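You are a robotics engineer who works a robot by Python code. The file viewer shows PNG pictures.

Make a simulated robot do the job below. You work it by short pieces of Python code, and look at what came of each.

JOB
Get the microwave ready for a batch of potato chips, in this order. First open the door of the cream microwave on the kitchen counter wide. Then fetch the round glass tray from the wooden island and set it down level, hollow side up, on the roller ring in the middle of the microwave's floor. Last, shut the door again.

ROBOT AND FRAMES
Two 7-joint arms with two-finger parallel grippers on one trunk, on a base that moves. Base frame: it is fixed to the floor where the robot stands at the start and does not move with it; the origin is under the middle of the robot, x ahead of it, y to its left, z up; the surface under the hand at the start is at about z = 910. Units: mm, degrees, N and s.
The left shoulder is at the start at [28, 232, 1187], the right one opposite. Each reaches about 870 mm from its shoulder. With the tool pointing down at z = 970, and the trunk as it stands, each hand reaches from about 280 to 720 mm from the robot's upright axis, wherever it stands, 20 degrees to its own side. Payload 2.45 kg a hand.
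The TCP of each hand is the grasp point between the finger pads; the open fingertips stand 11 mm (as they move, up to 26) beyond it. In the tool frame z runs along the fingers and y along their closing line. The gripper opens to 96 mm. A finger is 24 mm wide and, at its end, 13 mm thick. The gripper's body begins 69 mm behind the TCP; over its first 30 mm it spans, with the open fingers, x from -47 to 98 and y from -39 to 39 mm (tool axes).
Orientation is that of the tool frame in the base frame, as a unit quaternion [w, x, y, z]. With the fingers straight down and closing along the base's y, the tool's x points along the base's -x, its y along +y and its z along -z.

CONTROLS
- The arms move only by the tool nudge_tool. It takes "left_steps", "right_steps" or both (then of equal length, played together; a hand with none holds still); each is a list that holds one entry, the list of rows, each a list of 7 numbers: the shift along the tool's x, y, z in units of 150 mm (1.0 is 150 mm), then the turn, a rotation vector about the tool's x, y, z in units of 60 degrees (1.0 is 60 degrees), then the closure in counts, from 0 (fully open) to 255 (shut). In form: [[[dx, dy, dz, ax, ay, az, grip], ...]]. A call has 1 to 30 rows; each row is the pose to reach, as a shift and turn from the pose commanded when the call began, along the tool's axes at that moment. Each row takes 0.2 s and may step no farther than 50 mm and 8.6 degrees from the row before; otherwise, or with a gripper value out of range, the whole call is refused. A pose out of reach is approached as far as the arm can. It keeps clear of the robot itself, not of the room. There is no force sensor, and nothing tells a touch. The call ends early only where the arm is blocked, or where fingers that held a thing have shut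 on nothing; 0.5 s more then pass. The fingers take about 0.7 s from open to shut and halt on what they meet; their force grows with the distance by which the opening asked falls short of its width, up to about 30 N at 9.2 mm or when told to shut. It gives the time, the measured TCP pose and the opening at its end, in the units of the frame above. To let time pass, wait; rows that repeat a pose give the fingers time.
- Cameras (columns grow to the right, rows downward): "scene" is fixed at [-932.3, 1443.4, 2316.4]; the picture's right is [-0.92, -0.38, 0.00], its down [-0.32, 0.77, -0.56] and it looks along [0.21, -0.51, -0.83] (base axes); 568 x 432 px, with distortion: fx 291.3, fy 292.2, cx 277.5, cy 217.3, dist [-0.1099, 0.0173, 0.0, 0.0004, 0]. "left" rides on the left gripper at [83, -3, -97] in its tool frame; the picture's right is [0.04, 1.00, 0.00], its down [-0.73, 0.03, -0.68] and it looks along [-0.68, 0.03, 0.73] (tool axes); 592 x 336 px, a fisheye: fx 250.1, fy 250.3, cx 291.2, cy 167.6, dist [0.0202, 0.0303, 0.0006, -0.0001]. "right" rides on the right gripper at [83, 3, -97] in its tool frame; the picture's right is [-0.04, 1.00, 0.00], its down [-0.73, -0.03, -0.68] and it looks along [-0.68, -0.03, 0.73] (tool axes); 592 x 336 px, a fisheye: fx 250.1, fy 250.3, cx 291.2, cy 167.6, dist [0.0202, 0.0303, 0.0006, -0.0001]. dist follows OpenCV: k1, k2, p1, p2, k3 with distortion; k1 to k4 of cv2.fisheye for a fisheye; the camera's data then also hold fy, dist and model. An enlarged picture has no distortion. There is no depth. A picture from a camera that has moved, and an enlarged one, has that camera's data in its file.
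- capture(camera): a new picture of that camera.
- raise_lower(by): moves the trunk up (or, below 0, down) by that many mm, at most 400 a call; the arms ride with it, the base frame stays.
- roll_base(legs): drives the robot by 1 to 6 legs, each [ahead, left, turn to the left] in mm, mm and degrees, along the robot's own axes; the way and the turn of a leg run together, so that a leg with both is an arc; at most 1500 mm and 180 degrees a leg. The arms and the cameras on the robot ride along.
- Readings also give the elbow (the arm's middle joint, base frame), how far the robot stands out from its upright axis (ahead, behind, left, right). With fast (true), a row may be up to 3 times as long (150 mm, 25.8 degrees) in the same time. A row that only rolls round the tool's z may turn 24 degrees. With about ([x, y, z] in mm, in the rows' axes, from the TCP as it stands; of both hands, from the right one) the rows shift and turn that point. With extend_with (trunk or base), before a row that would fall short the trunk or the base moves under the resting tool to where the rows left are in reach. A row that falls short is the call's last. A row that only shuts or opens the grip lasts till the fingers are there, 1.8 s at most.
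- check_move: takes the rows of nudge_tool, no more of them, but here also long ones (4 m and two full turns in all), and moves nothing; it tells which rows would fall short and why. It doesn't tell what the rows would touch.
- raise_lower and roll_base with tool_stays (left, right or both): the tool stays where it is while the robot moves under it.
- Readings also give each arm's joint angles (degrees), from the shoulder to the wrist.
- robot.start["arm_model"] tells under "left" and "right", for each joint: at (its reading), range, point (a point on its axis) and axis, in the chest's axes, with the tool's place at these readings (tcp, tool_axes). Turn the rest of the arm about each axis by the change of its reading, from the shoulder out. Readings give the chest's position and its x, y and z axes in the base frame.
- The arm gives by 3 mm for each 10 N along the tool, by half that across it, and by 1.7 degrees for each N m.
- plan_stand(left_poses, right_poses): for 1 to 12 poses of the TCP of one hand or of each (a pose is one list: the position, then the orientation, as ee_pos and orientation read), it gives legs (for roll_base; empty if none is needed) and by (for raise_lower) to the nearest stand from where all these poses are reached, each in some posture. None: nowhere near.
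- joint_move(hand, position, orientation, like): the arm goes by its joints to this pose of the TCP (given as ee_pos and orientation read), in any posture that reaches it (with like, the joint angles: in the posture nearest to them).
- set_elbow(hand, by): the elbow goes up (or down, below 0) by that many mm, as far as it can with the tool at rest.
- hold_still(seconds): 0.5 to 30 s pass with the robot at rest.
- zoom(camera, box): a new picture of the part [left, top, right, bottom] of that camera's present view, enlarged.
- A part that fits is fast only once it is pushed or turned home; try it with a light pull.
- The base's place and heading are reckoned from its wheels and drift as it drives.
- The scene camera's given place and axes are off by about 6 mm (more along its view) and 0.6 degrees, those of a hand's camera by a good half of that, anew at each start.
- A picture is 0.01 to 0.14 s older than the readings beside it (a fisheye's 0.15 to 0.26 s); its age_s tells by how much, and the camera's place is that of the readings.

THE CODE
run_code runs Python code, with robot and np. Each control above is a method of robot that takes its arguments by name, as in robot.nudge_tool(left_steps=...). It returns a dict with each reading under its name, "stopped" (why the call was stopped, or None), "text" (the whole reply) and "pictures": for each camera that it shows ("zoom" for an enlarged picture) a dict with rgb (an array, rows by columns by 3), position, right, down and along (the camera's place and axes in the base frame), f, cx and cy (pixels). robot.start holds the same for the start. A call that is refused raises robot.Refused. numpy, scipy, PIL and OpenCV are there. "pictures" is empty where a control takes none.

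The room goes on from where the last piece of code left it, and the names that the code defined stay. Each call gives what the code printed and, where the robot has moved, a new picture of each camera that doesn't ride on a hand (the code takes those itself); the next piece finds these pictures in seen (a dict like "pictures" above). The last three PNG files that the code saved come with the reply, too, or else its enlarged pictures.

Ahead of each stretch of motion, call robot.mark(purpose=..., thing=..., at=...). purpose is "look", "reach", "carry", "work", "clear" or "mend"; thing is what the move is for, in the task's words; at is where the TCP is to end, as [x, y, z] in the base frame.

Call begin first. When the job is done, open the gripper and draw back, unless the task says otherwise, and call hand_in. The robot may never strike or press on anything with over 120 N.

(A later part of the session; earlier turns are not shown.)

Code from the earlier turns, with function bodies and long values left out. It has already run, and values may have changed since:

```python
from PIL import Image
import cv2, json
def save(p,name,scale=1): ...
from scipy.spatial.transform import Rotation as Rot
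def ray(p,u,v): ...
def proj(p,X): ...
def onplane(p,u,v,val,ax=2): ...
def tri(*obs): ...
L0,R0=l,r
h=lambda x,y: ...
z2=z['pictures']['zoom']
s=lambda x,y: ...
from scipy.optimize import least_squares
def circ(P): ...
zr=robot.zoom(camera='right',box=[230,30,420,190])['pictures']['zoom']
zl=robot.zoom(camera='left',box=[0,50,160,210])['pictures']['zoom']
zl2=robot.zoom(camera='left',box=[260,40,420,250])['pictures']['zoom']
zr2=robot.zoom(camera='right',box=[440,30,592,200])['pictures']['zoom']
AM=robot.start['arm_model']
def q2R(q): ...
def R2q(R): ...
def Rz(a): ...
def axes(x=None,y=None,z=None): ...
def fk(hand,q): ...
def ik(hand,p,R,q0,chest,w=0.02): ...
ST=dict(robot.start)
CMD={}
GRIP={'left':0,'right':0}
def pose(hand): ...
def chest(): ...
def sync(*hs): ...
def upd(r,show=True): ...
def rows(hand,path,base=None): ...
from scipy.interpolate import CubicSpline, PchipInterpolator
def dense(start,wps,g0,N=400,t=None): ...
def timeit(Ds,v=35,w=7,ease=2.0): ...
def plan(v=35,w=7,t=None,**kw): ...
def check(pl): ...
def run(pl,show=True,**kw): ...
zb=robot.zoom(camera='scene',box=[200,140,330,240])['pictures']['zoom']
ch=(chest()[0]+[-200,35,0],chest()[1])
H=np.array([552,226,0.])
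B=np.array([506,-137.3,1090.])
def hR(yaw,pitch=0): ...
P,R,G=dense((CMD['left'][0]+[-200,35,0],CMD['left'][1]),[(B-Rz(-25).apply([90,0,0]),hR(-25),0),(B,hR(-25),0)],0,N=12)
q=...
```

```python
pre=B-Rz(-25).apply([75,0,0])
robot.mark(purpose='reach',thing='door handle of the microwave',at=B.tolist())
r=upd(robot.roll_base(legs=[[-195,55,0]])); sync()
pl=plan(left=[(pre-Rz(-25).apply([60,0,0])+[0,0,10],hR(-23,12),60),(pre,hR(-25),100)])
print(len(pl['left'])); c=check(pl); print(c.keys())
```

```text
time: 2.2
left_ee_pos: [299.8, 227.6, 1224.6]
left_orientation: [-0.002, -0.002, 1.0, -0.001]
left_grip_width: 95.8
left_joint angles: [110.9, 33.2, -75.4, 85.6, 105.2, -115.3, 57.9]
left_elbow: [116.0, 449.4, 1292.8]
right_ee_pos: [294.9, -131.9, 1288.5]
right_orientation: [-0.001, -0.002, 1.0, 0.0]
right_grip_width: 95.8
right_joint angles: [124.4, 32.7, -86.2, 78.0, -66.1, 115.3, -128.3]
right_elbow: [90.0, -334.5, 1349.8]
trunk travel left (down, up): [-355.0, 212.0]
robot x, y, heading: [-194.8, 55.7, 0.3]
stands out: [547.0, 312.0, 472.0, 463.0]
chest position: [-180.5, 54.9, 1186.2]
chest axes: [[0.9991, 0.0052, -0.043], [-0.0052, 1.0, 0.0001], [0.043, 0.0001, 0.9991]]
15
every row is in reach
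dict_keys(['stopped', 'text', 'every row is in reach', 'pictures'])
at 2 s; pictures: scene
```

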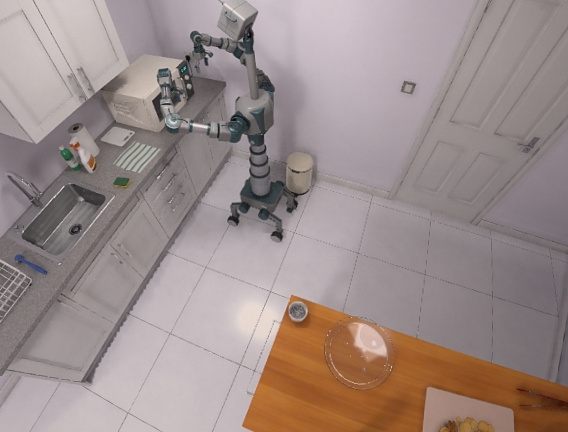

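```python
r=run(pl)
L1=robot.capture(camera='left')['pictures']['left']; R1=robot.capture(camera='right')['pictures']['right']
def draw(p,pts,name,scale=2,col=(255,0,0),rad=3):
    im=np.array(Image.fromarray(np.asarray(p['rgb']).astype(np.uint8)).resize((int(p['rgb'].shape[1]*scale),int(p['rgb'].shape[0]*scale)),Image.LANCZOS))
    for u,v in proj(p,pts):
        if abs(u)<5000 and abs(v)<5000: cv2.circle(im,(int(round((u+.5)*scale-.5)),int(round((v+.5)*scale-.5))),rad,col,-1)
    Image.fromarray(im).save(name)
KP=[[549.2,-167.5,1216.4],[574.2,-166.5,1217.1],[547.8,-165.7,936.7],[546.8,-97.5,990.8],[547.2,-99,1171],[536.5,227.5,1216.5],[563,229,1216.5],[506,-137.3,1140],[506,-137.3,1090],[506,-137.3,1020]]
draw(L1,KP,'l.png'); draw(R1,KP,'r.png')
```

```text
time: 6.3
left_ee_pos: [435.3, -104.5, 1091.4]
left_orientation: [0.689, 0.153, 0.692, -0.151]
left_grip_width: 58.8
left_joint angles: [90.2, 4.7, -102.7, 87.9, -9.3, -59.4, 104.9]
left_elbow: [173.4, 288.4, 1166.1]
right_ee_pos: [292.7, -133.3, 1288.0]
right_orientation: [-0.001, -0.002, 1.0, 0.0]
right_grip_width: 95.8
right_joint angles: [124.5, 32.5, -86.2, 77.9, -66.1, 115.4, -128.2]
right_elbow: [92.9, -333.8, 1351.4]
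left joints allow a turn about the tool's z of: [320.0, -150.0]
trunk travel left (down, up): [-355.0, 212.0]
robot x, y, heading: [-194.7, 55.6, 0.3]
stands out: [667.0, 313.0, 297.0, 465.0]
chest position: [-180.1, 52.5, 1184.8]
chest axes: [[0.9991, 0.0051, -0.0431], [-0.0051, 1.0, 0.0016], [0.0431, -0.0014, 0.9991]]
left dev [-2.7  1.1  1.4] [0.21 0.2  0.17]
at 6 s; pictures: scene, l.png, r.png
```

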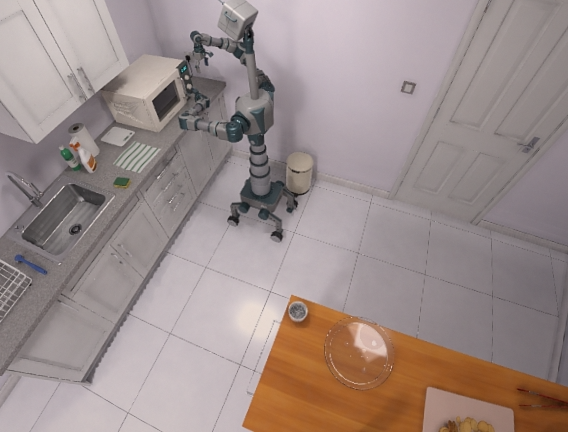

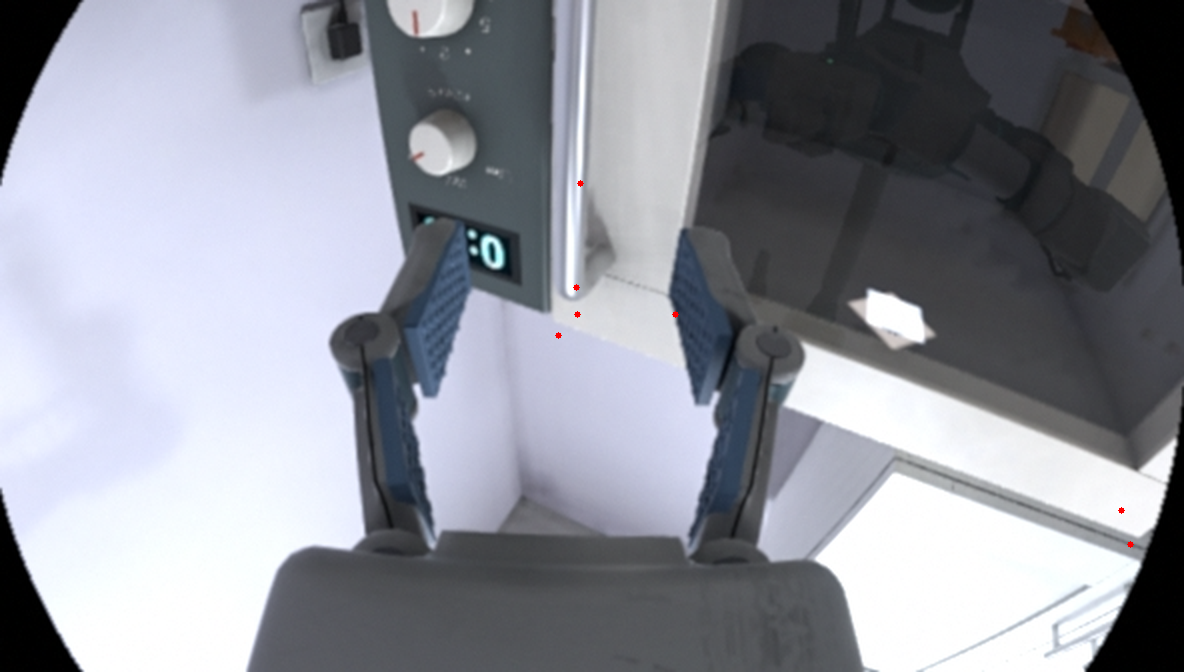

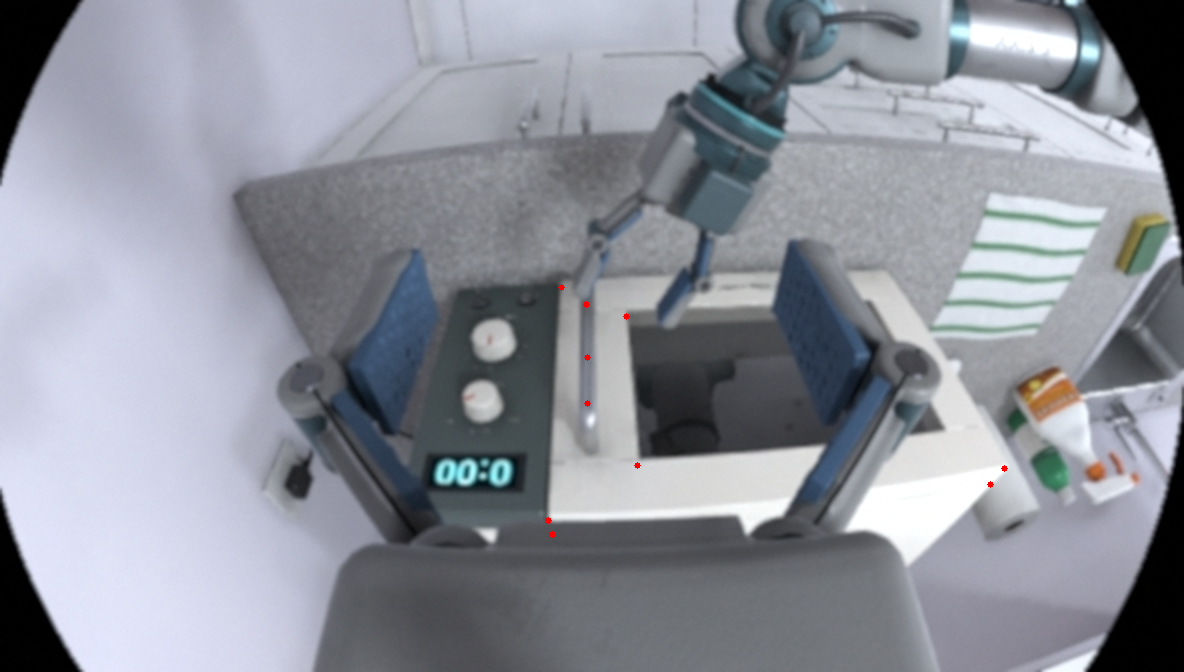

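```python
zl1=robot.zoom(camera='left',box=[230,70,370,190])['pictures']['zoom']; save(zl1,'zl.png',2)
zr1=robot.zoom(camera='right',box=[240,130,380,275])['pictures']['zoom']; save(zr1,'zr.png',2)
zr1b=robot.zoom(camera='right',box=[460,200,530,260])['pictures']['zoom']; save(zr1b,'zr2.png',2)
print({k:v for k,v in zr1b.items() if k!='rgb'})
```

```text
{'position': array([ 211.4, -130. , 1384.3]), 'right': array([0.036, 0.999, 0.001]), 'down': array([ 0.735, -0.027,  0.677]), 'along': array([ 0.677, -0.024, -0.736]), 'f': 996.4, 'cx': -786.4, 'cy': -45.8, 'age_s': 0.209}
at 6 s; pictures: zl.png, zr.png, zr2.png
```

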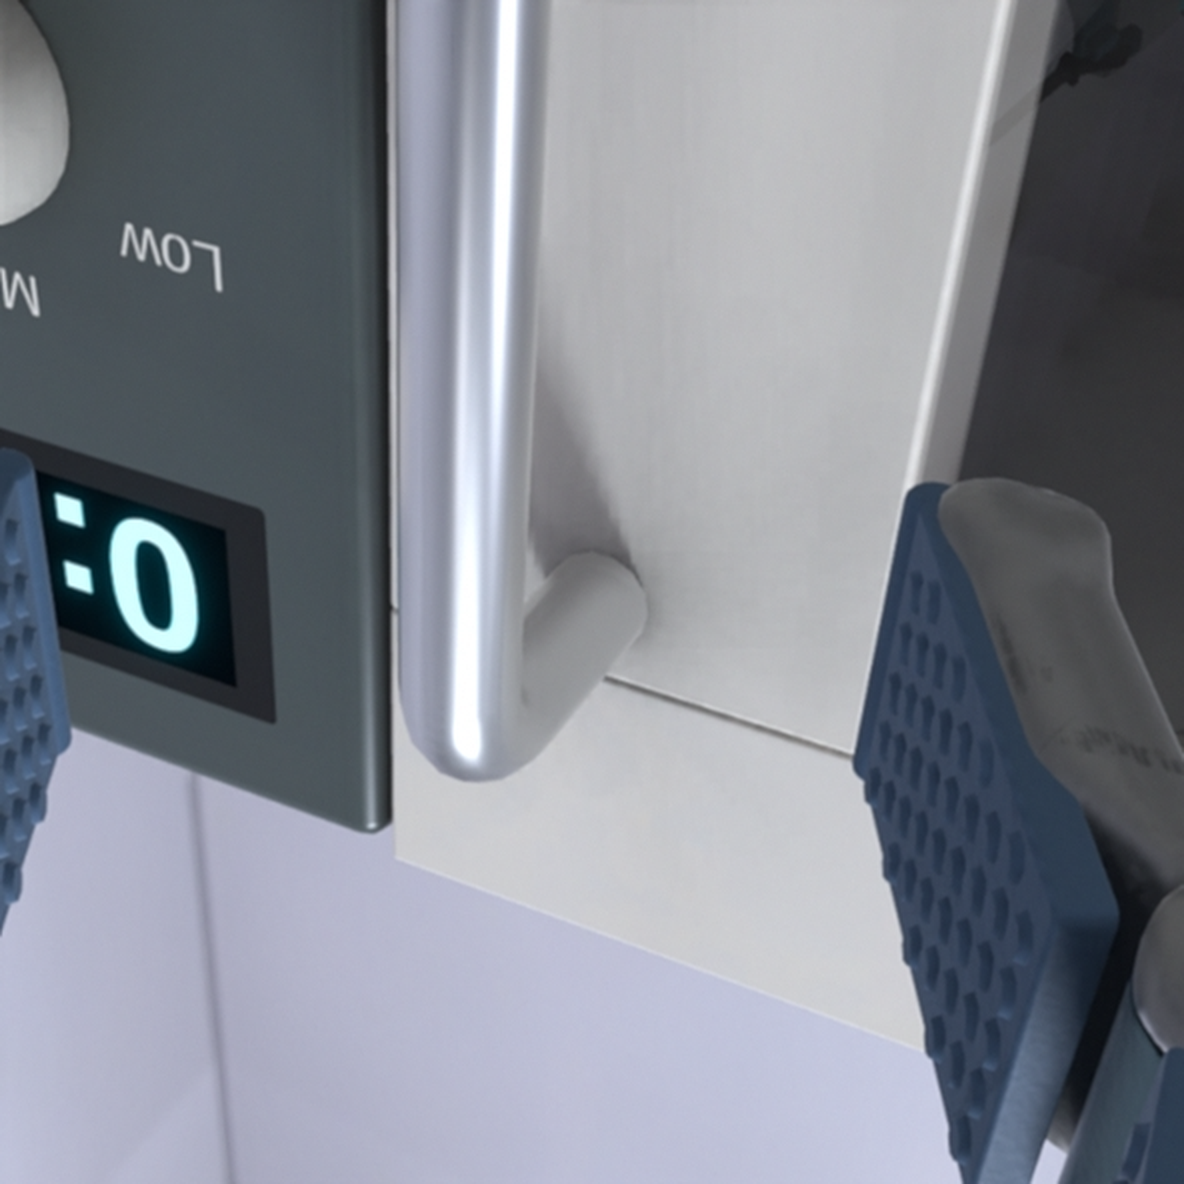

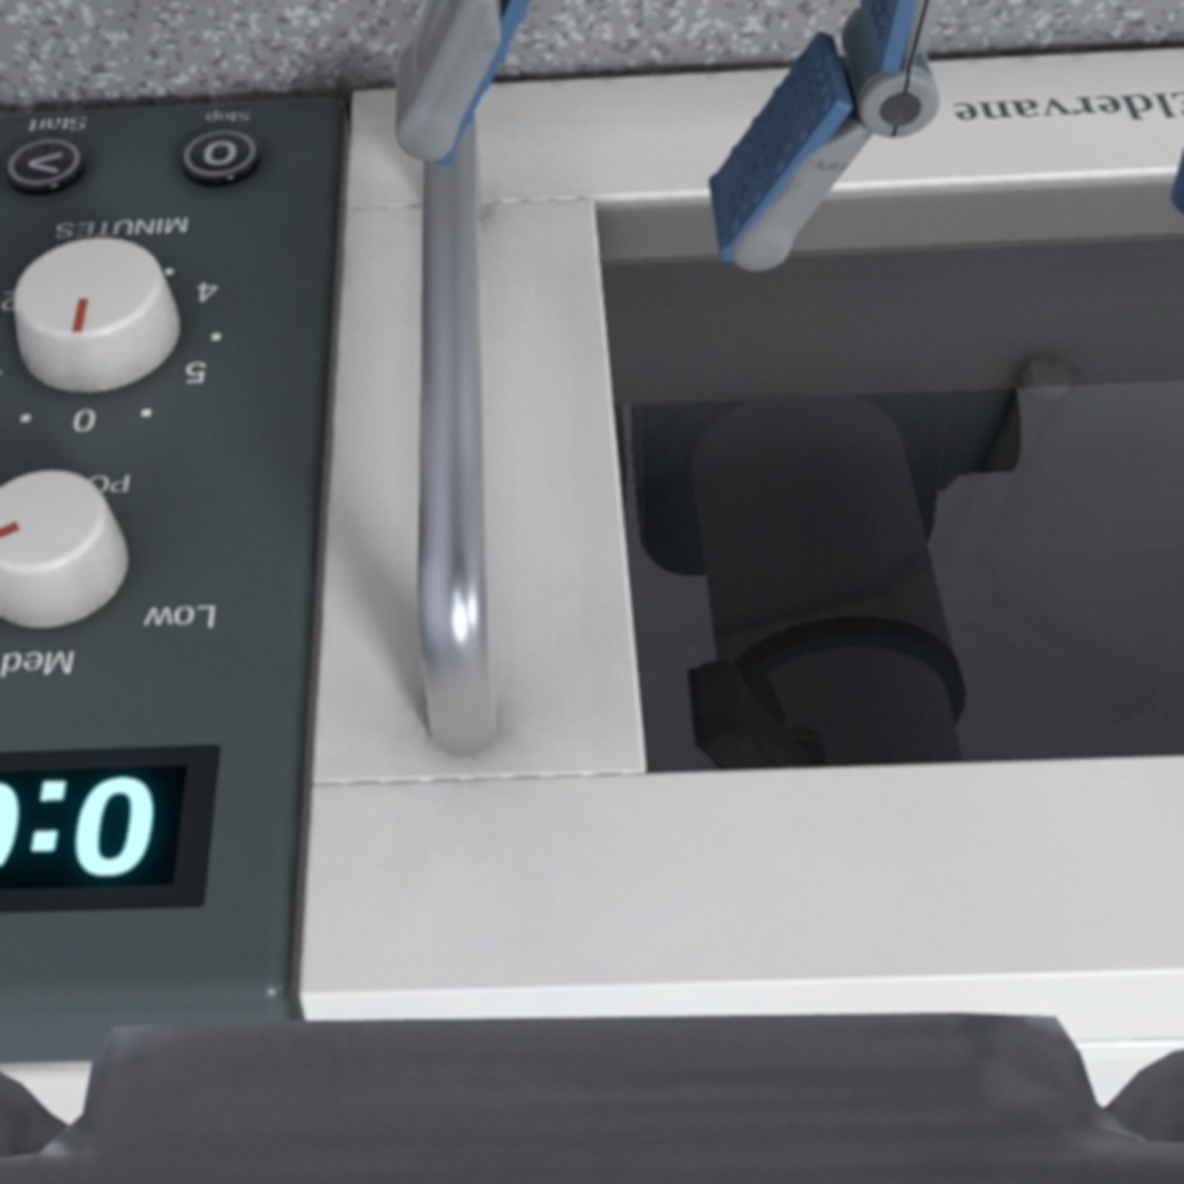

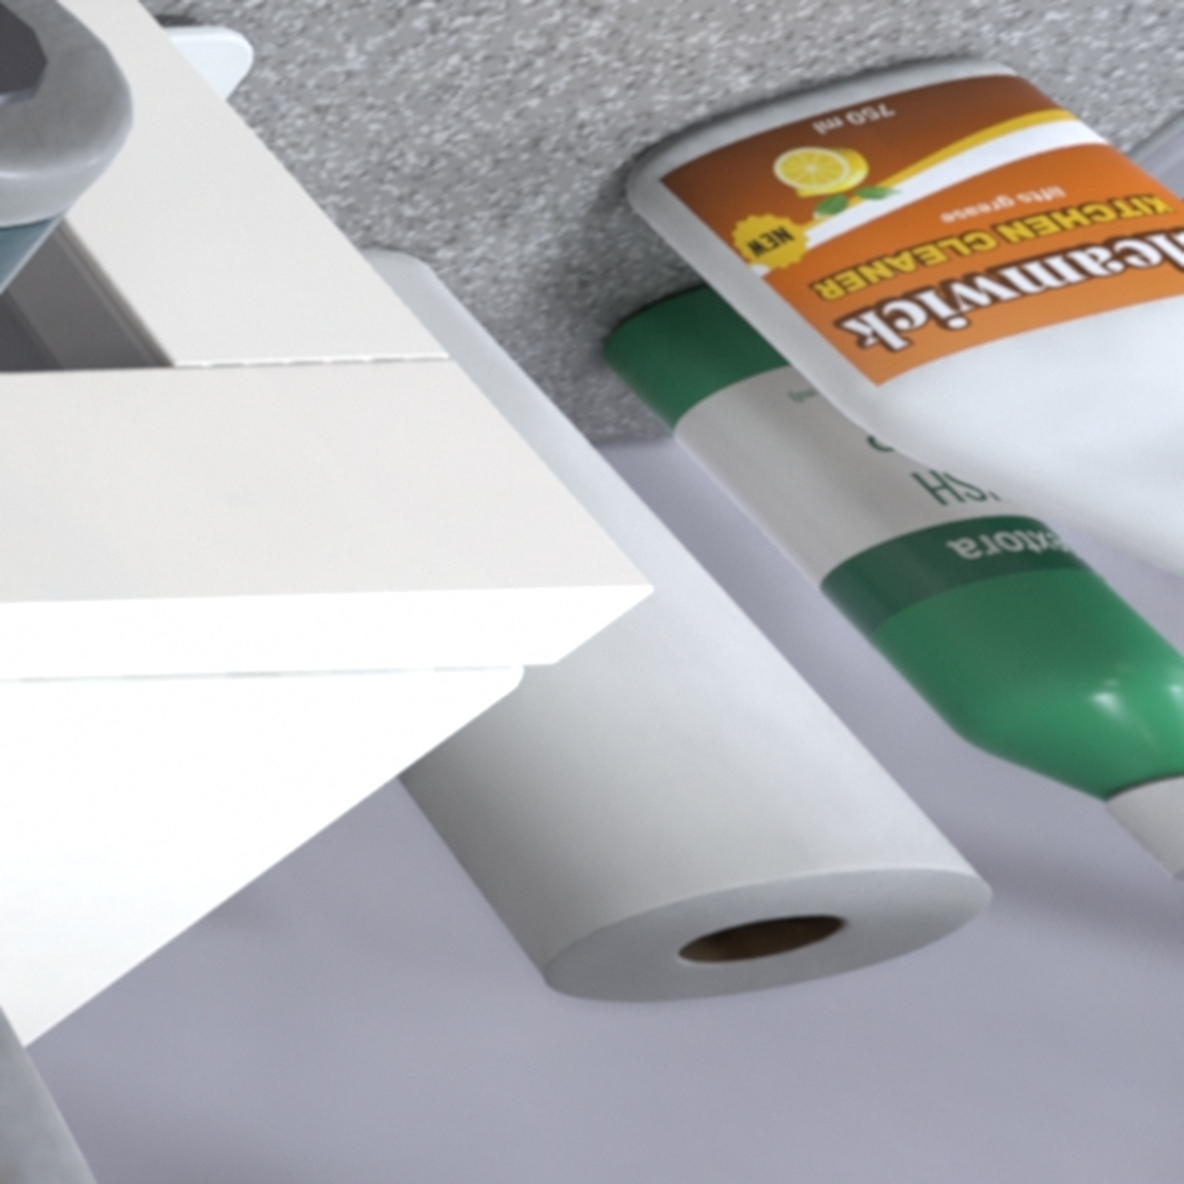

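```python
print('door top right',tri((zl1,*h(396,858)),(zr1,*h(301,993))))
print('  L0-L1',tri((zl1,*h(396,858)),(zl,*h(30,1109))),' R0-R1',tri((zr,*h(502,912)),(zr1,*h(301,993))))
print('seam right',tri((zl1,*h(392,608)),(zr1,*h(313,784))))
print('disp corner',tri((zl1,*h(275,723)),(zr1,*h(205,905))),tri((zl1,*h(264,509)),(zr1,*h(220,745))))
print('handle base',tri((zl1,*h(595,602)),(zr1,*h(463,725))))
print('handle bend',tri((zl1,*h(468,715)),(zr1,*h(456,625))))
print('door bot right R0-R1',tri((zr,*h(441,350)),(zr1,*h(352,91))))
print('top left front',tri((zl2,*h(690,907)),(zr1b,*h(654,588))),'back',tri((zl2,*h(657,1017)),(zr1b,*h(555,664))))
# bar axis from planes
def plane(p,a,b):
    o,d1=ray(p,*a); _,d2=ray(p,*b); n=np.cross(d1,d2); n/=np.linalg.norm(n); return n,n@o
n1,c1=plane(zl1,h(475,0),h(462,620)); n2,c2=plane(zr1,h(451,200),h(453,580))
for zz in (1060,1090,1130): print(np.linalg.solve([n1,n2,[0,0,1]],[c1,c2,zz]))
o,d1=ray(zl1,*h(398,100)); _,d2=ray(zl1,*h(547,100)); print(np.degrees(np.arccos(d1@d2)), np.arccos(d1@d2)*np.linalg.norm(onplane(zl1,*h(472,100),510,0)-o))
```

```text
door top right (array([ 552.6, -169.8, 1209.3]), [3.0, 3.0])
  L0-L1 (array([ 554.2, -175.3, 1212.9]), [1.8, 1.8])  R0-R1 (array([ 555.1, -167. , 1209.2]), [0.2, 0.2])
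seam right (array([ 552.3, -169.8, 1162.9]), [3.2, 3.2])
disp corner (array([ 552.6, -190.2, 1190.1]), [3.2, 3.2]) (array([ 552.4, -190. , 1152.7]), [3.0, 3.0])
handle base (array([ 549.8, -138.3, 1151. ]), [3.5, 3.5])
handle bend (array([ 517.1, -139.9, 1148.7]), [4.6, 4.6])
door bot right R0-R1 (array([ 553.7, -165.4,  919.1]), [0.6, 0.6])
top left front (array([ 530.4,  225.6, 1219.7]), [1.6, 1.6]) back (array([ 555.8,  227.1, 1219.8]), [1.3, 1.3])
[ 494.242 -135.084 1060.   ]
[ 494.672 -135.256 1090.   ]
[ 495.247 -135.487 1130.   ]
4.013914261430897 13.53403739838265
at 6 s; pictures: none, as the robot has not moved
```

```python
# views: name -> (pic, cam, stand, tool pose or None, posekey)
P0L=(np.array(robot.start['left_ee_pos']),q2R(robot.start['left_orientation'])); P0R=(np.array(robot.start['right_ee_pos']),q2R(robot.start['right_orientation']))
P1L,P1R=pose('left'),pose('right')
for nm,p,(tp,tR) in (('L0',L0,P0L),('L1',L1,P1L),('R0',R0,P0R),('R1',R1,P1R)):
    print(nm,tR.inv().apply(p['position']-tp),tR.inv().apply(p['right']),tR.inv().apply(p['along']))
zs=robot.zoom(camera='scene',box=[98,48,198,138])['pictures']['zoom']; save(zs,'zs.png',2)
zfl=robot.zoom(camera='left',box=[160,90,410,280])['pictures']['zoom']; save(zfl,'zfl.png',2)
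zfr=robot.zoom(camera='right',box=[130,100,480,280])['pictures']['zoom']; save(zfr,'zfr.png',2)
```

```text
L0 [ 83.698  -2.027 -96.829] [ 0.037  0.999 -0.   ] [-0.678  0.026  0.735]
L1 [ 83.86   -2.154 -97.514] [ 0.038  0.999 -0.001] [-0.678  0.027  0.735]
R0 [ 83.095   3.5   -97.334] [-0.04   0.999 -0.   ] [-0.679 -0.027  0.734]
R1 [ 81.479   3.626 -96.137] [-0.04   0.999 -0.001] [-0.678 -0.026  0.734]
at 6 s; pictures: zs.png, zfl.png, zfr.png
```

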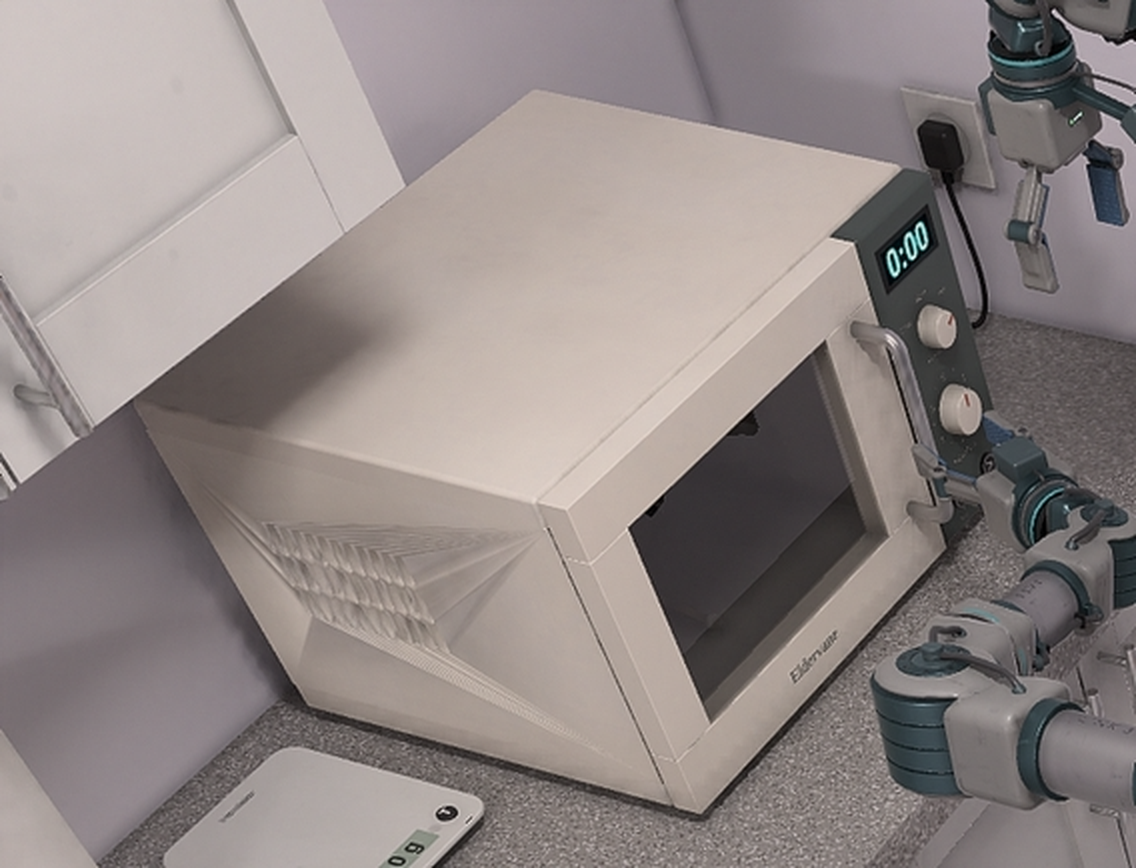

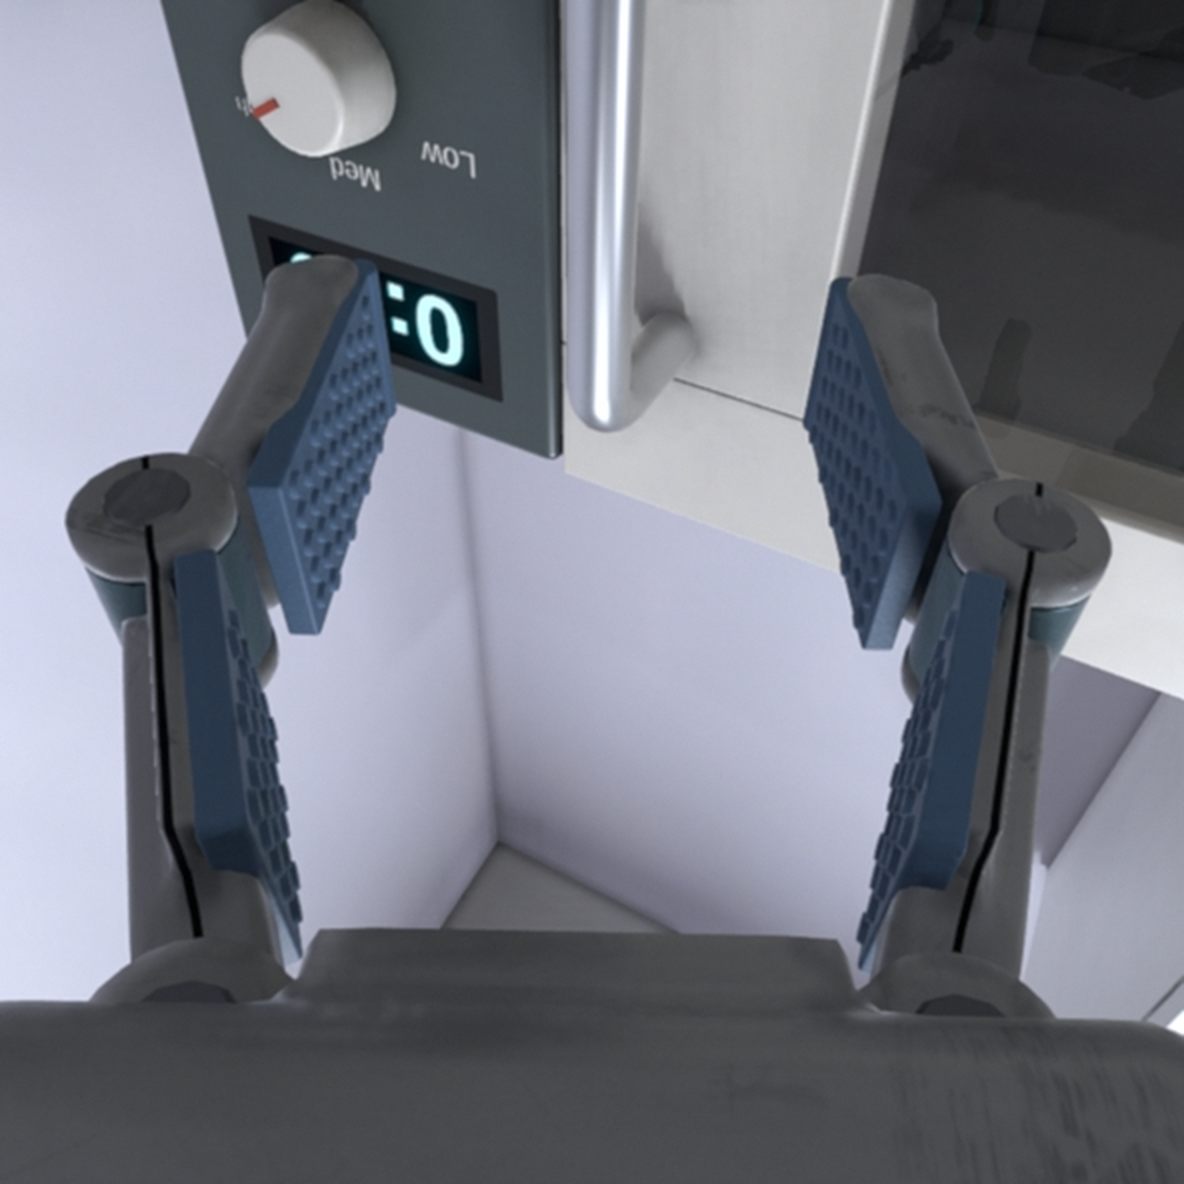

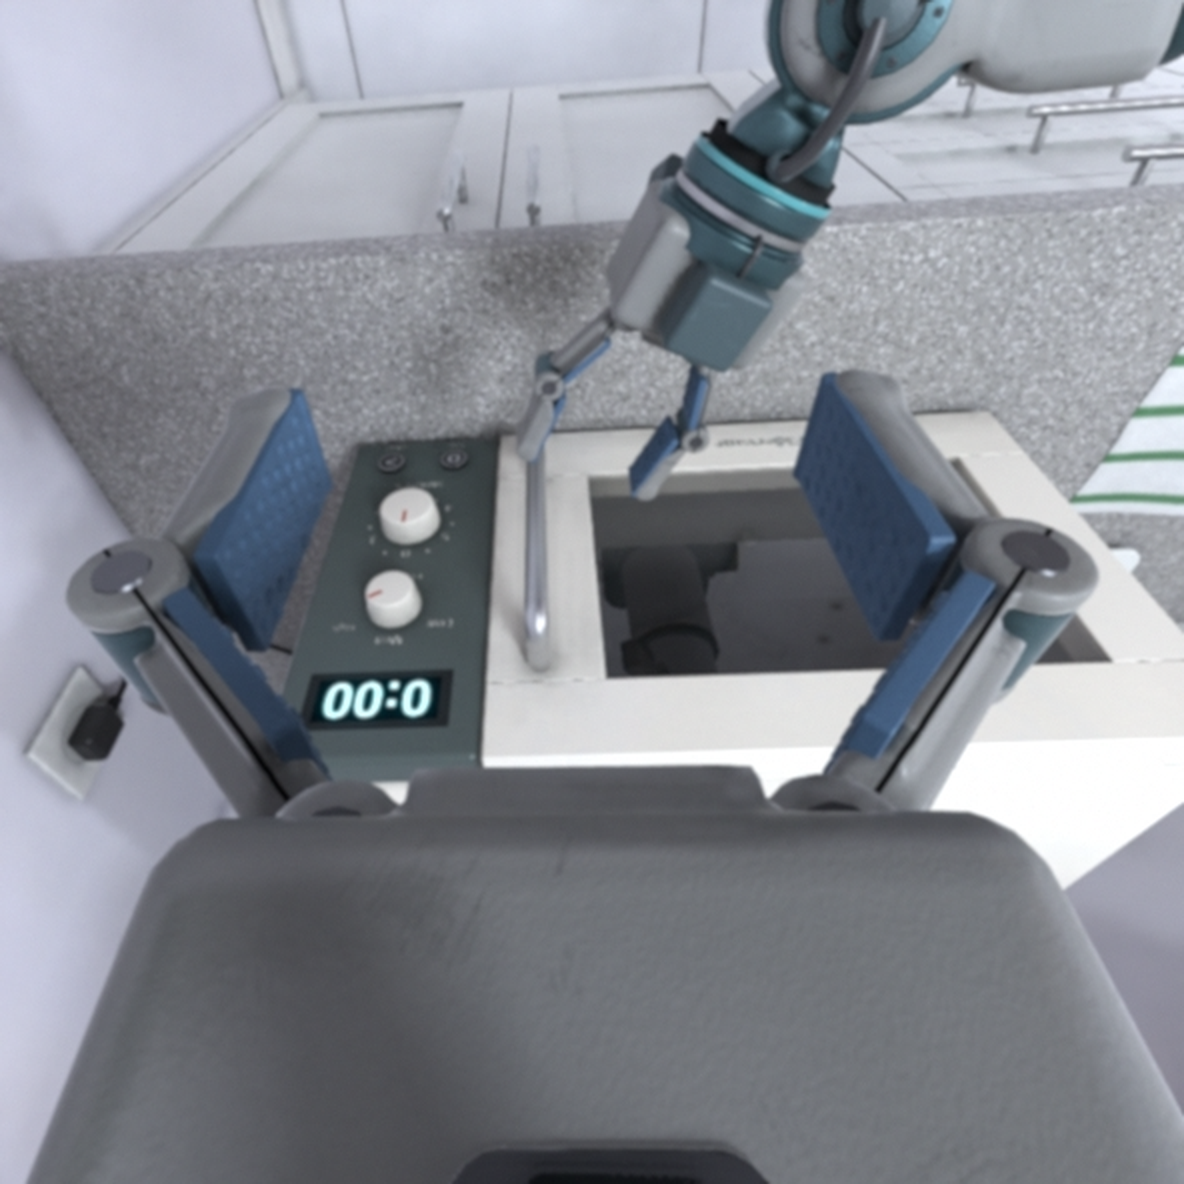

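```python
VIEW={}
def reg(name,p,cam,stand,key): VIEW[name]=(p,cam,stand,key)
for n_,p_,c_,s_,k_ in [('zr',zr,'right',0,'R0'),('zl',zl,'left',0,'L0'),('zl2',zl2,'left',0,'L0'),('z2',z2,'scene',0,None),('zs',zs,'scene',0,None),
  ('zl1',zl1,'left',1,'L1'),('zfl',zfl,'left',1,'L1'),('zr1',zr1,'right',1,'R1'),('zr1b',zr1b,'right',1,'R1'),('zfr',zfr,'right',1,'R1')]: reg(n_,p_,c_,s_,k_)
OBS={
'DTR':dict(zr=(502,912),zl=(30,1109),z2=(612,222),zl1=(396,858),zr1=(301,993),zs=(854,241)),
'DTRb':dict(zr=(504,1022),zl=(122,1153),zs=(831,236)),
'DBR':dict(zr=(441,350),zl=(597,822),z2=(752,686),zr1=(352,91),zs=(945,549)),
'WBR':dict(zr=(683,398),zl=(645,852),zr1=(594,199),zs=(888,537),z2=(666,667)),
'WTR':dict(zr=(843,741),zl=(372,1023),zr1=(645,772),zs=(827,338)),
'DTL':dict(zl2=(690,907),zr1b=(654,588),zs=(567,510)),
'DTLb':dict(zl2=(657,1017),zr1b=(555,664),zs=(535,502)),
'DBL':dict(zl2=(481,187),zl=(1117,826),zfr=(985,411),zs=(703,815)),
'WBL':dict(zl2=(326,256),zl=(1055,854),zs=(710,723),zfr=(958,457)),
'WTL':dict(zl2=(333,687),zl=(1057,1026),zr1b=(175,365),zs=(627,527)),
'SR':dict(zl1=(392,608),zr1=(313,784),zr=(489,759),zl=(203,1022),zs=(871,298)),
'SL':dict(zl2=(628,688),zr1b=(448,357),zs=(591,564)),
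'D1':dict(zl1=(275,723),zr1=(205,905),zr=(385,849)),'D2':dict(zl1=(264,509),zr1=(220,745),zr=(384,738))}
# finger obs: view, pose key of the owner, opening, sy, [(tip near),(tip far),(base near),(base far)]
FOBS=[('zfl','L1',58.8,-1,[(377,265),(396,409),(280,486),(318,633)]),('zfl','L1',58.8,1,[(833,281),(804,421),(917,503),(865,647)]),
('zl2','L0',95.8,1,[(746,538),(687,712),(908,843),(812,1016)]),
('zfr','R1',95.8,-1,[(301,390),(334,486),(213,560),(264,646)]),('zfr','R1',95.8,1,[(823,376),(794,473),(932,540),(880,638)]),
('zr1','L1',58.8,1,[(709,181),(722,256),(820,33),(838,108)])]
def camM(p): 
    U,_,Vt=np.linalg.svd(np.stack([p['right'],p['down'],p['along']],1)); return U@Vt
def _m(r,a): r=np.array(r); a=np.array(a); return camM(dict(right=r,down=np.cross(a,r),along=a))
MOUNT={'left':(np.array([83,-3,-97.]),_m([.039,.999,0],[-.678,.0265,.7345])),'right':(np.array([83,3,-97.]),_m([-.039,.999,0],[-.678,-.0265,.7345]))}
def toolof(p,cam):
    R=camM(p)@MOUNT[cam][1].T; return p['position']-R@MOUNT[cam][0],R
rv=lambda a:Rot.from_rotvec(np.radians(a)).as_matrix()
PAR=dict(left=([0]*6,[2.5]*3+[.3]*3),right=([0]*6,[2.5]*3+[.3]*3),scene=([0]*6,[5,5,10,.5,.5,.5]),
  L0=([0]*6,[1]*3+[.15]*3),R0=([0]*6,[1]*3+[.15]*3),L1=([0]*6,[1]*3+[.15]*3),R1=([0]*6,[1]*3+[.15]*3),st1=([0,0,0],[5,5,.3]),
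  mw=([538,227,2,395,25,1213,930,50,326,990,1168],[1e3]*11),D=([415,1190,1152],[1e3]*3),F=([12,11,22,38,0.5],[.7,1,10,10,1]))
def solve(PAR,resf):
    ks=list(PAR); x0=np.concatenate([PAR[k][0] for k in ks]).astype(float); sg=np.concatenate([PAR[k][1] for k in ks]).astype(float)
    ix=np.cumsum([0]+[len(PAR[k][0]) for k in ks]); un=lambda x:{k:x[ix[i]:ix[i+1]] for i,k in enumerate(ks)}
    r=least_squares(lambda x:np.r_[resf(un(x)),(x-x0)/sg],x0,loss='soft_l1',f_scale=2)
    sd=np.sqrt(np.diag(np.linalg.pinv(r.jac.T@r.jac)))
    return un(r.x),un(sd),r
def camtrue(P,p,cam,stand,key):
    M=camM(p); o=p['position']+M@P[cam][:3]; M=M@rv(P[cam][3:])
    if key: o=o+P[key][:3]; M=rv(P[key][3:])@M
    if stand: e=P['st%d'%stand]; A=rv([0,0,e[2]]); o=A@o+[e[0],e[1],0]; M=A@M
    return o,M
def pres(p,oM,X,uv,sig=0.0015):
    c=oM[1].T@(np.array(X,float)-oM[0]); c/=np.linalg.norm(c); u,v=h(*uv)
    d=np.array([(u-p['cx'])/p['f'],(v-p['cy'])/p['f'],1]); d/=np.linalg.norm(d); return (c-d)/sig
def mwpts(P):
    x,y,a,W,T,zt,zb_,w1,w2,za,zc=P['mw']; D=P['D']
    L=dict(DTR=(0,-W,zt),DTRb=(T,-W,zt),DBR=(0,-W,zb_),WBR=(0,-w2,za),WTR=(0,-w2,zc),DTL=(0,0,zt),DTLb=(T,0,zt),DBL=(0,0,zb_),WBL=(0,-w1,za),WTL=(0,-w1,zc),SR=(0,-W,zc),SL=(0,0,zc),D1=(0,-D[0],D[1]),D2=(0,-D[0],D[2]))
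    A=rv([0,0,a]); return {k:A@np.array(v)+[x,y,0] for k,v in L.items()}
OWN={'L0':'zl','L1':'zl1','R0':'zr','R1':'zr1'}
def res1(P):
    C={k:camtrue(P,*v) for k,v in VIEW.items()}; X=mwpts(P); out=[]
    for k,ob in OBS.items():
        for vn,uv in ob.items(): out.append(pres(VIEW[vn][0],C[vn],X[k],uv,.0007 if VIEW[vn][1]=='scene' else .002))
    wx,zo,zm,Lp,off=P['F']
    for vn,key,g,sy,uvs in FOBS:
        p,cam,st,_=VIEW[OWN[key]]; Z=dict(P); Z[cam]=np.zeros(6); o,M=camtrue(Z,p,cam,st,key); R=M@MOUNT[cam][1].T; t=o-R@MOUNT[cam][0]
        zt=zo if g>90 else zm
        for (sx,dz),uv in zip(((1,0),(-1,0),(1,-Lp),(-1,-Lp)),uvs):
            out.append(pres(VIEW[vn][0],C[vn],t+R@[sx*wx,sy*(g/2+off),zt+dz],uv,.003))
    return np.concatenate(out)
SOL,SD,rr=solve(PAR,res1)
for k in SOL: print(k,SOL[k].round(2),SD[k].round(2))
print('rms',np.sqrt(np.mean(res1(SOL)**2)))
def corr(p,cam,key=None):
    o,M=camtrue(SOL,p,cam,0,key); q=dict(p); q.update(position=o,right=M[:,0],down=M[:,1],along=M[:,2]); return q
a,b=corr(zl1,'left','L1'),corr(zr1,'right','R1')
print('door top right',tri((a,*h(396,858)),(b,*h(301,993))),'handle base',tri((a,*h(595,602)),(b,*h(463,725))),'bend',tri((a,*h(468,715)),(b,*h(456,625))))
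n1,c1=plane(a,h(475,0),h(462,620)); n2,c2=plane(b,h(451,200),h(453,580))
print(np.linalg.solve([n1,n2,[0,0,1]],[c1,c2,1090]))
```

```text
left [ 2.99  1.54  2.91  0.09 -0.    0.02] [0.42 0.61 1.2  0.16 0.16 0.13]
right [-5.46  3.36  2.68  0.08 -0.13 -0.26] [0.45 0.62 1.09 0.16 0.17 0.13]
scene [-1.11  0.42 -3.97  0.04 -0.3  -0.19] [4.68 4.47 7.53 0.12 0.13 0.17]
L0 [ 0.33 -0.18 -0.8  -0.14 -0.09 -0.02] [0.9  0.88 0.8  0.13 0.13 0.13]
R0 [-0.34  0.2   0.09 -0.07  0.03  0.05] [0.91 0.9  0.84 0.13 0.13 0.14]
L1 [-0.2  -0.29 -0.12  0.02 -0.   -0.02] [0.91 0.85 0.88 0.14 0.14 0.14]
R1 [ 0.17  0.22  0.8   0.03 -0.1   0.06] [0.9  0.85 0.89 0.12 0.13 0.13]
st1 [-0.54 -1.58  0.08] [1.56 2.26 0.2 ]
mw [ 541.72  231.24    1.95  404.29   26.16 1213.02  923.04   49.39  334.51
  980.29 1166.12] [1.24 1.08 0.16 1.21 0.5  1.   1.64 0.4  1.1  1.47 0.99]
D [ 424.69 1193.44 1156.12] [1.28 1.07 1.05]
F [11.57 10.73 22.81 43.19  1.67] [0.16 0.75 0.84 0.45 0.37]
rms 0.7528026967429905
door top right (array([ 555.7, -171.8, 1212.4]), [0.2, 0.2]) handle base (array([ 553.4, -140.5, 1154. ]), [0.1, 0.1]) bend (array([ 520.7, -142.2, 1152. ]), [1.2, 1.2])
[ 514.014 -141.392 1090.   ]
at 6 s; pictures: none, as the robot has not moved
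```

```python
MWo=np.array([542.0,232.1,0]); MWa=1.9
mw=lambda u,v,z=0: MWo+Rz(MWa).apply([u,v,z])
B=np.array([514.3,-140.5,1090.]); H=mw(18,-3)
def hpose(a,yaw,H=None,B_=None):
    H_=globals()['H'] if H is None else H; B_=B if B_ is None else B_
    return H_+Rz(-a).apply(B_-H_)-Rz(yaw).apply([2,0,0]),hR(yaw)
CMD['left']=((CMD['left'][0]+pose('left')[0])/2,CMD['left'][1])
g=hpose(0,-21)
robot.mark(purpose='reach',thing='door handle of the microwave',at=g[0].tolist())
pl=plan(v=25,left=[(g[0]-Rz(-22).apply([30,0,0]),hR(-22),155),(g[0],g[1],160)])
pl['left'].append((g[0],g[1],255))
check(pl); r=run(pl)
draw(corr(robot.capture(camera='left')['pictures']['left'],'left'),[B],'l.png')
draw(corr(robot.zoom(camera='right',box=[240,130,380,275])['pictures']['zoom'],'right'),[B],'r.png',1.5)
```

```text
every row is in reach
time: 8.4
left_ee_pos: [510.0, -141.6, 1091.8]
left_orientation: [0.693, 0.132, 0.697, -0.13]
left_grip_width: 12.8
left_joint angles: [88.1, -7.6, -101.3, 60.4, -8.7, -47.8, 105.4]
left_elbow: [168.4, 215.1, 1158.2]
right_ee_pos: [293.4, -132.2, 1287.5]
right_orientation: [-0.001, -0.002, 1.0, 0.0]
right_grip_width: 95.8
right_joint angles: [124.4, 32.5, -86.2, 78.0, -66.1, 115.3, -128.1]
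right_elbow: [90.8, -337.8, 1355.3]
left joints allow a turn about the tool's z of: [310.0, -120.0]
trunk travel left (down, up): [-355.0, 212.0]
robot x, y, heading: [-194.8, 55.5, 0.3]
stands out: [735.0, 313.0, 292.0, 466.0]
chest position: [-179.9, 51.4, 1187.3]
chest axes: [[0.9991, 0.0051, -0.0428], [-0.005, 1.0, 0.0026], [0.0428, -0.0024, 0.9991]]
left dev [-2.4 -1.8  1.8] [ 0.22  0.29 -0.35]
at 8 s; pictures: scene, l.png, r.png
```

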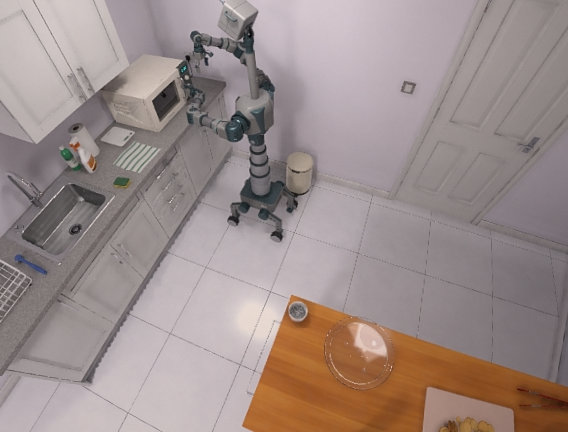

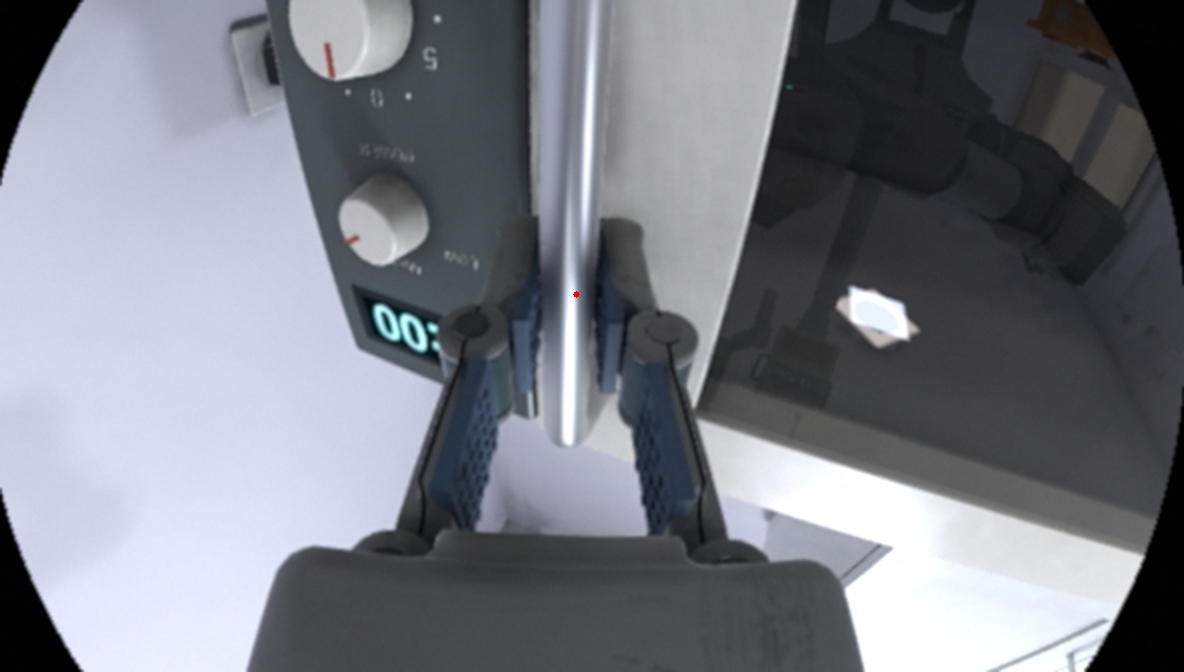

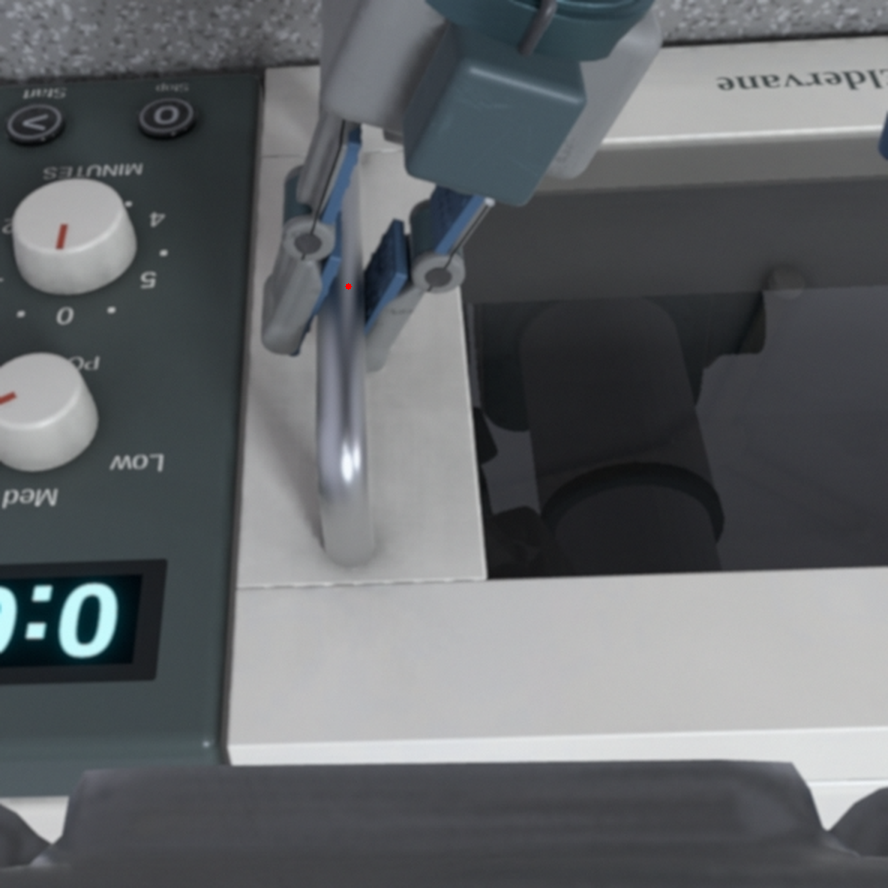

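```python
yawof=lambda a: float(np.interp(a,[0,22,50,70,110],[-21,-38,-58,-70,-86]))
robot.mark(purpose='work',thing='door of the microwave',at=hpose(100,yawof(100))[0].tolist())
pl={'left':[(*hpose(a,yawof(a)),255) for a in (0.8,2.2,4.5,7.5,11,15,19,22)]}
check(pl); r=run(pl)
zr2b=robot.zoom(camera='right',box=[460,200,530,260])['pictures']['zoom']; save(zr2b,'zr2.png',2)
zs2=robot.zoom(camera='scene',box=[98,48,198,138])['pictures']['zoom']; save(zs2,'zs.png',2)
R2=robot.capture(camera='right')['pictures']['right']; save(R2,'r.png',2)
```

```text
every row is in reach
time: 10.5
left_ee_pos: [370.4, -100.9, 1090.6]
left_orientation: [0.666, 0.236, 0.668, -0.235]
left_grip_width: 12.8
left_joint angles: [90.7, 13.5, -103.8, 102.4, -15.7, -52.0, 107.5]
left_elbow: [173.8, 338.3, 1172.4]
right_ee_pos: [291.4, -134.3, 1287.2]
right_orientation: [0.0, -0.002, 1.0, 0.0]
right_grip_width: 95.8
right_joint angles: [124.4, 32.2, -86.3, 77.7, -66.1, 115.3, -128.1]
right_elbow: [93.6, -334.4, 1351.2]
left joints allow a turn about the tool's z of: [330.0, -170.0]
trunk travel left (down, up): [-355.0, 212.0]
robot x, y, heading: [-194.8, 55.6, 0.3]
stands out: [597.0, 314.0, 339.0, 467.0]
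chest position: [-183.5, 49.5, 1186.0]
chest axes: [[0.9991, 0.0052, -0.0412], [-0.005, 1.0, 0.0045], [0.0412, -0.0043, 0.9991]]
left dev [-7.  -5.7  0.6] [ 0.13  0.13 -0.89]
at 10 s; pictures: scene, zr2.png, zs.png, r.png
```

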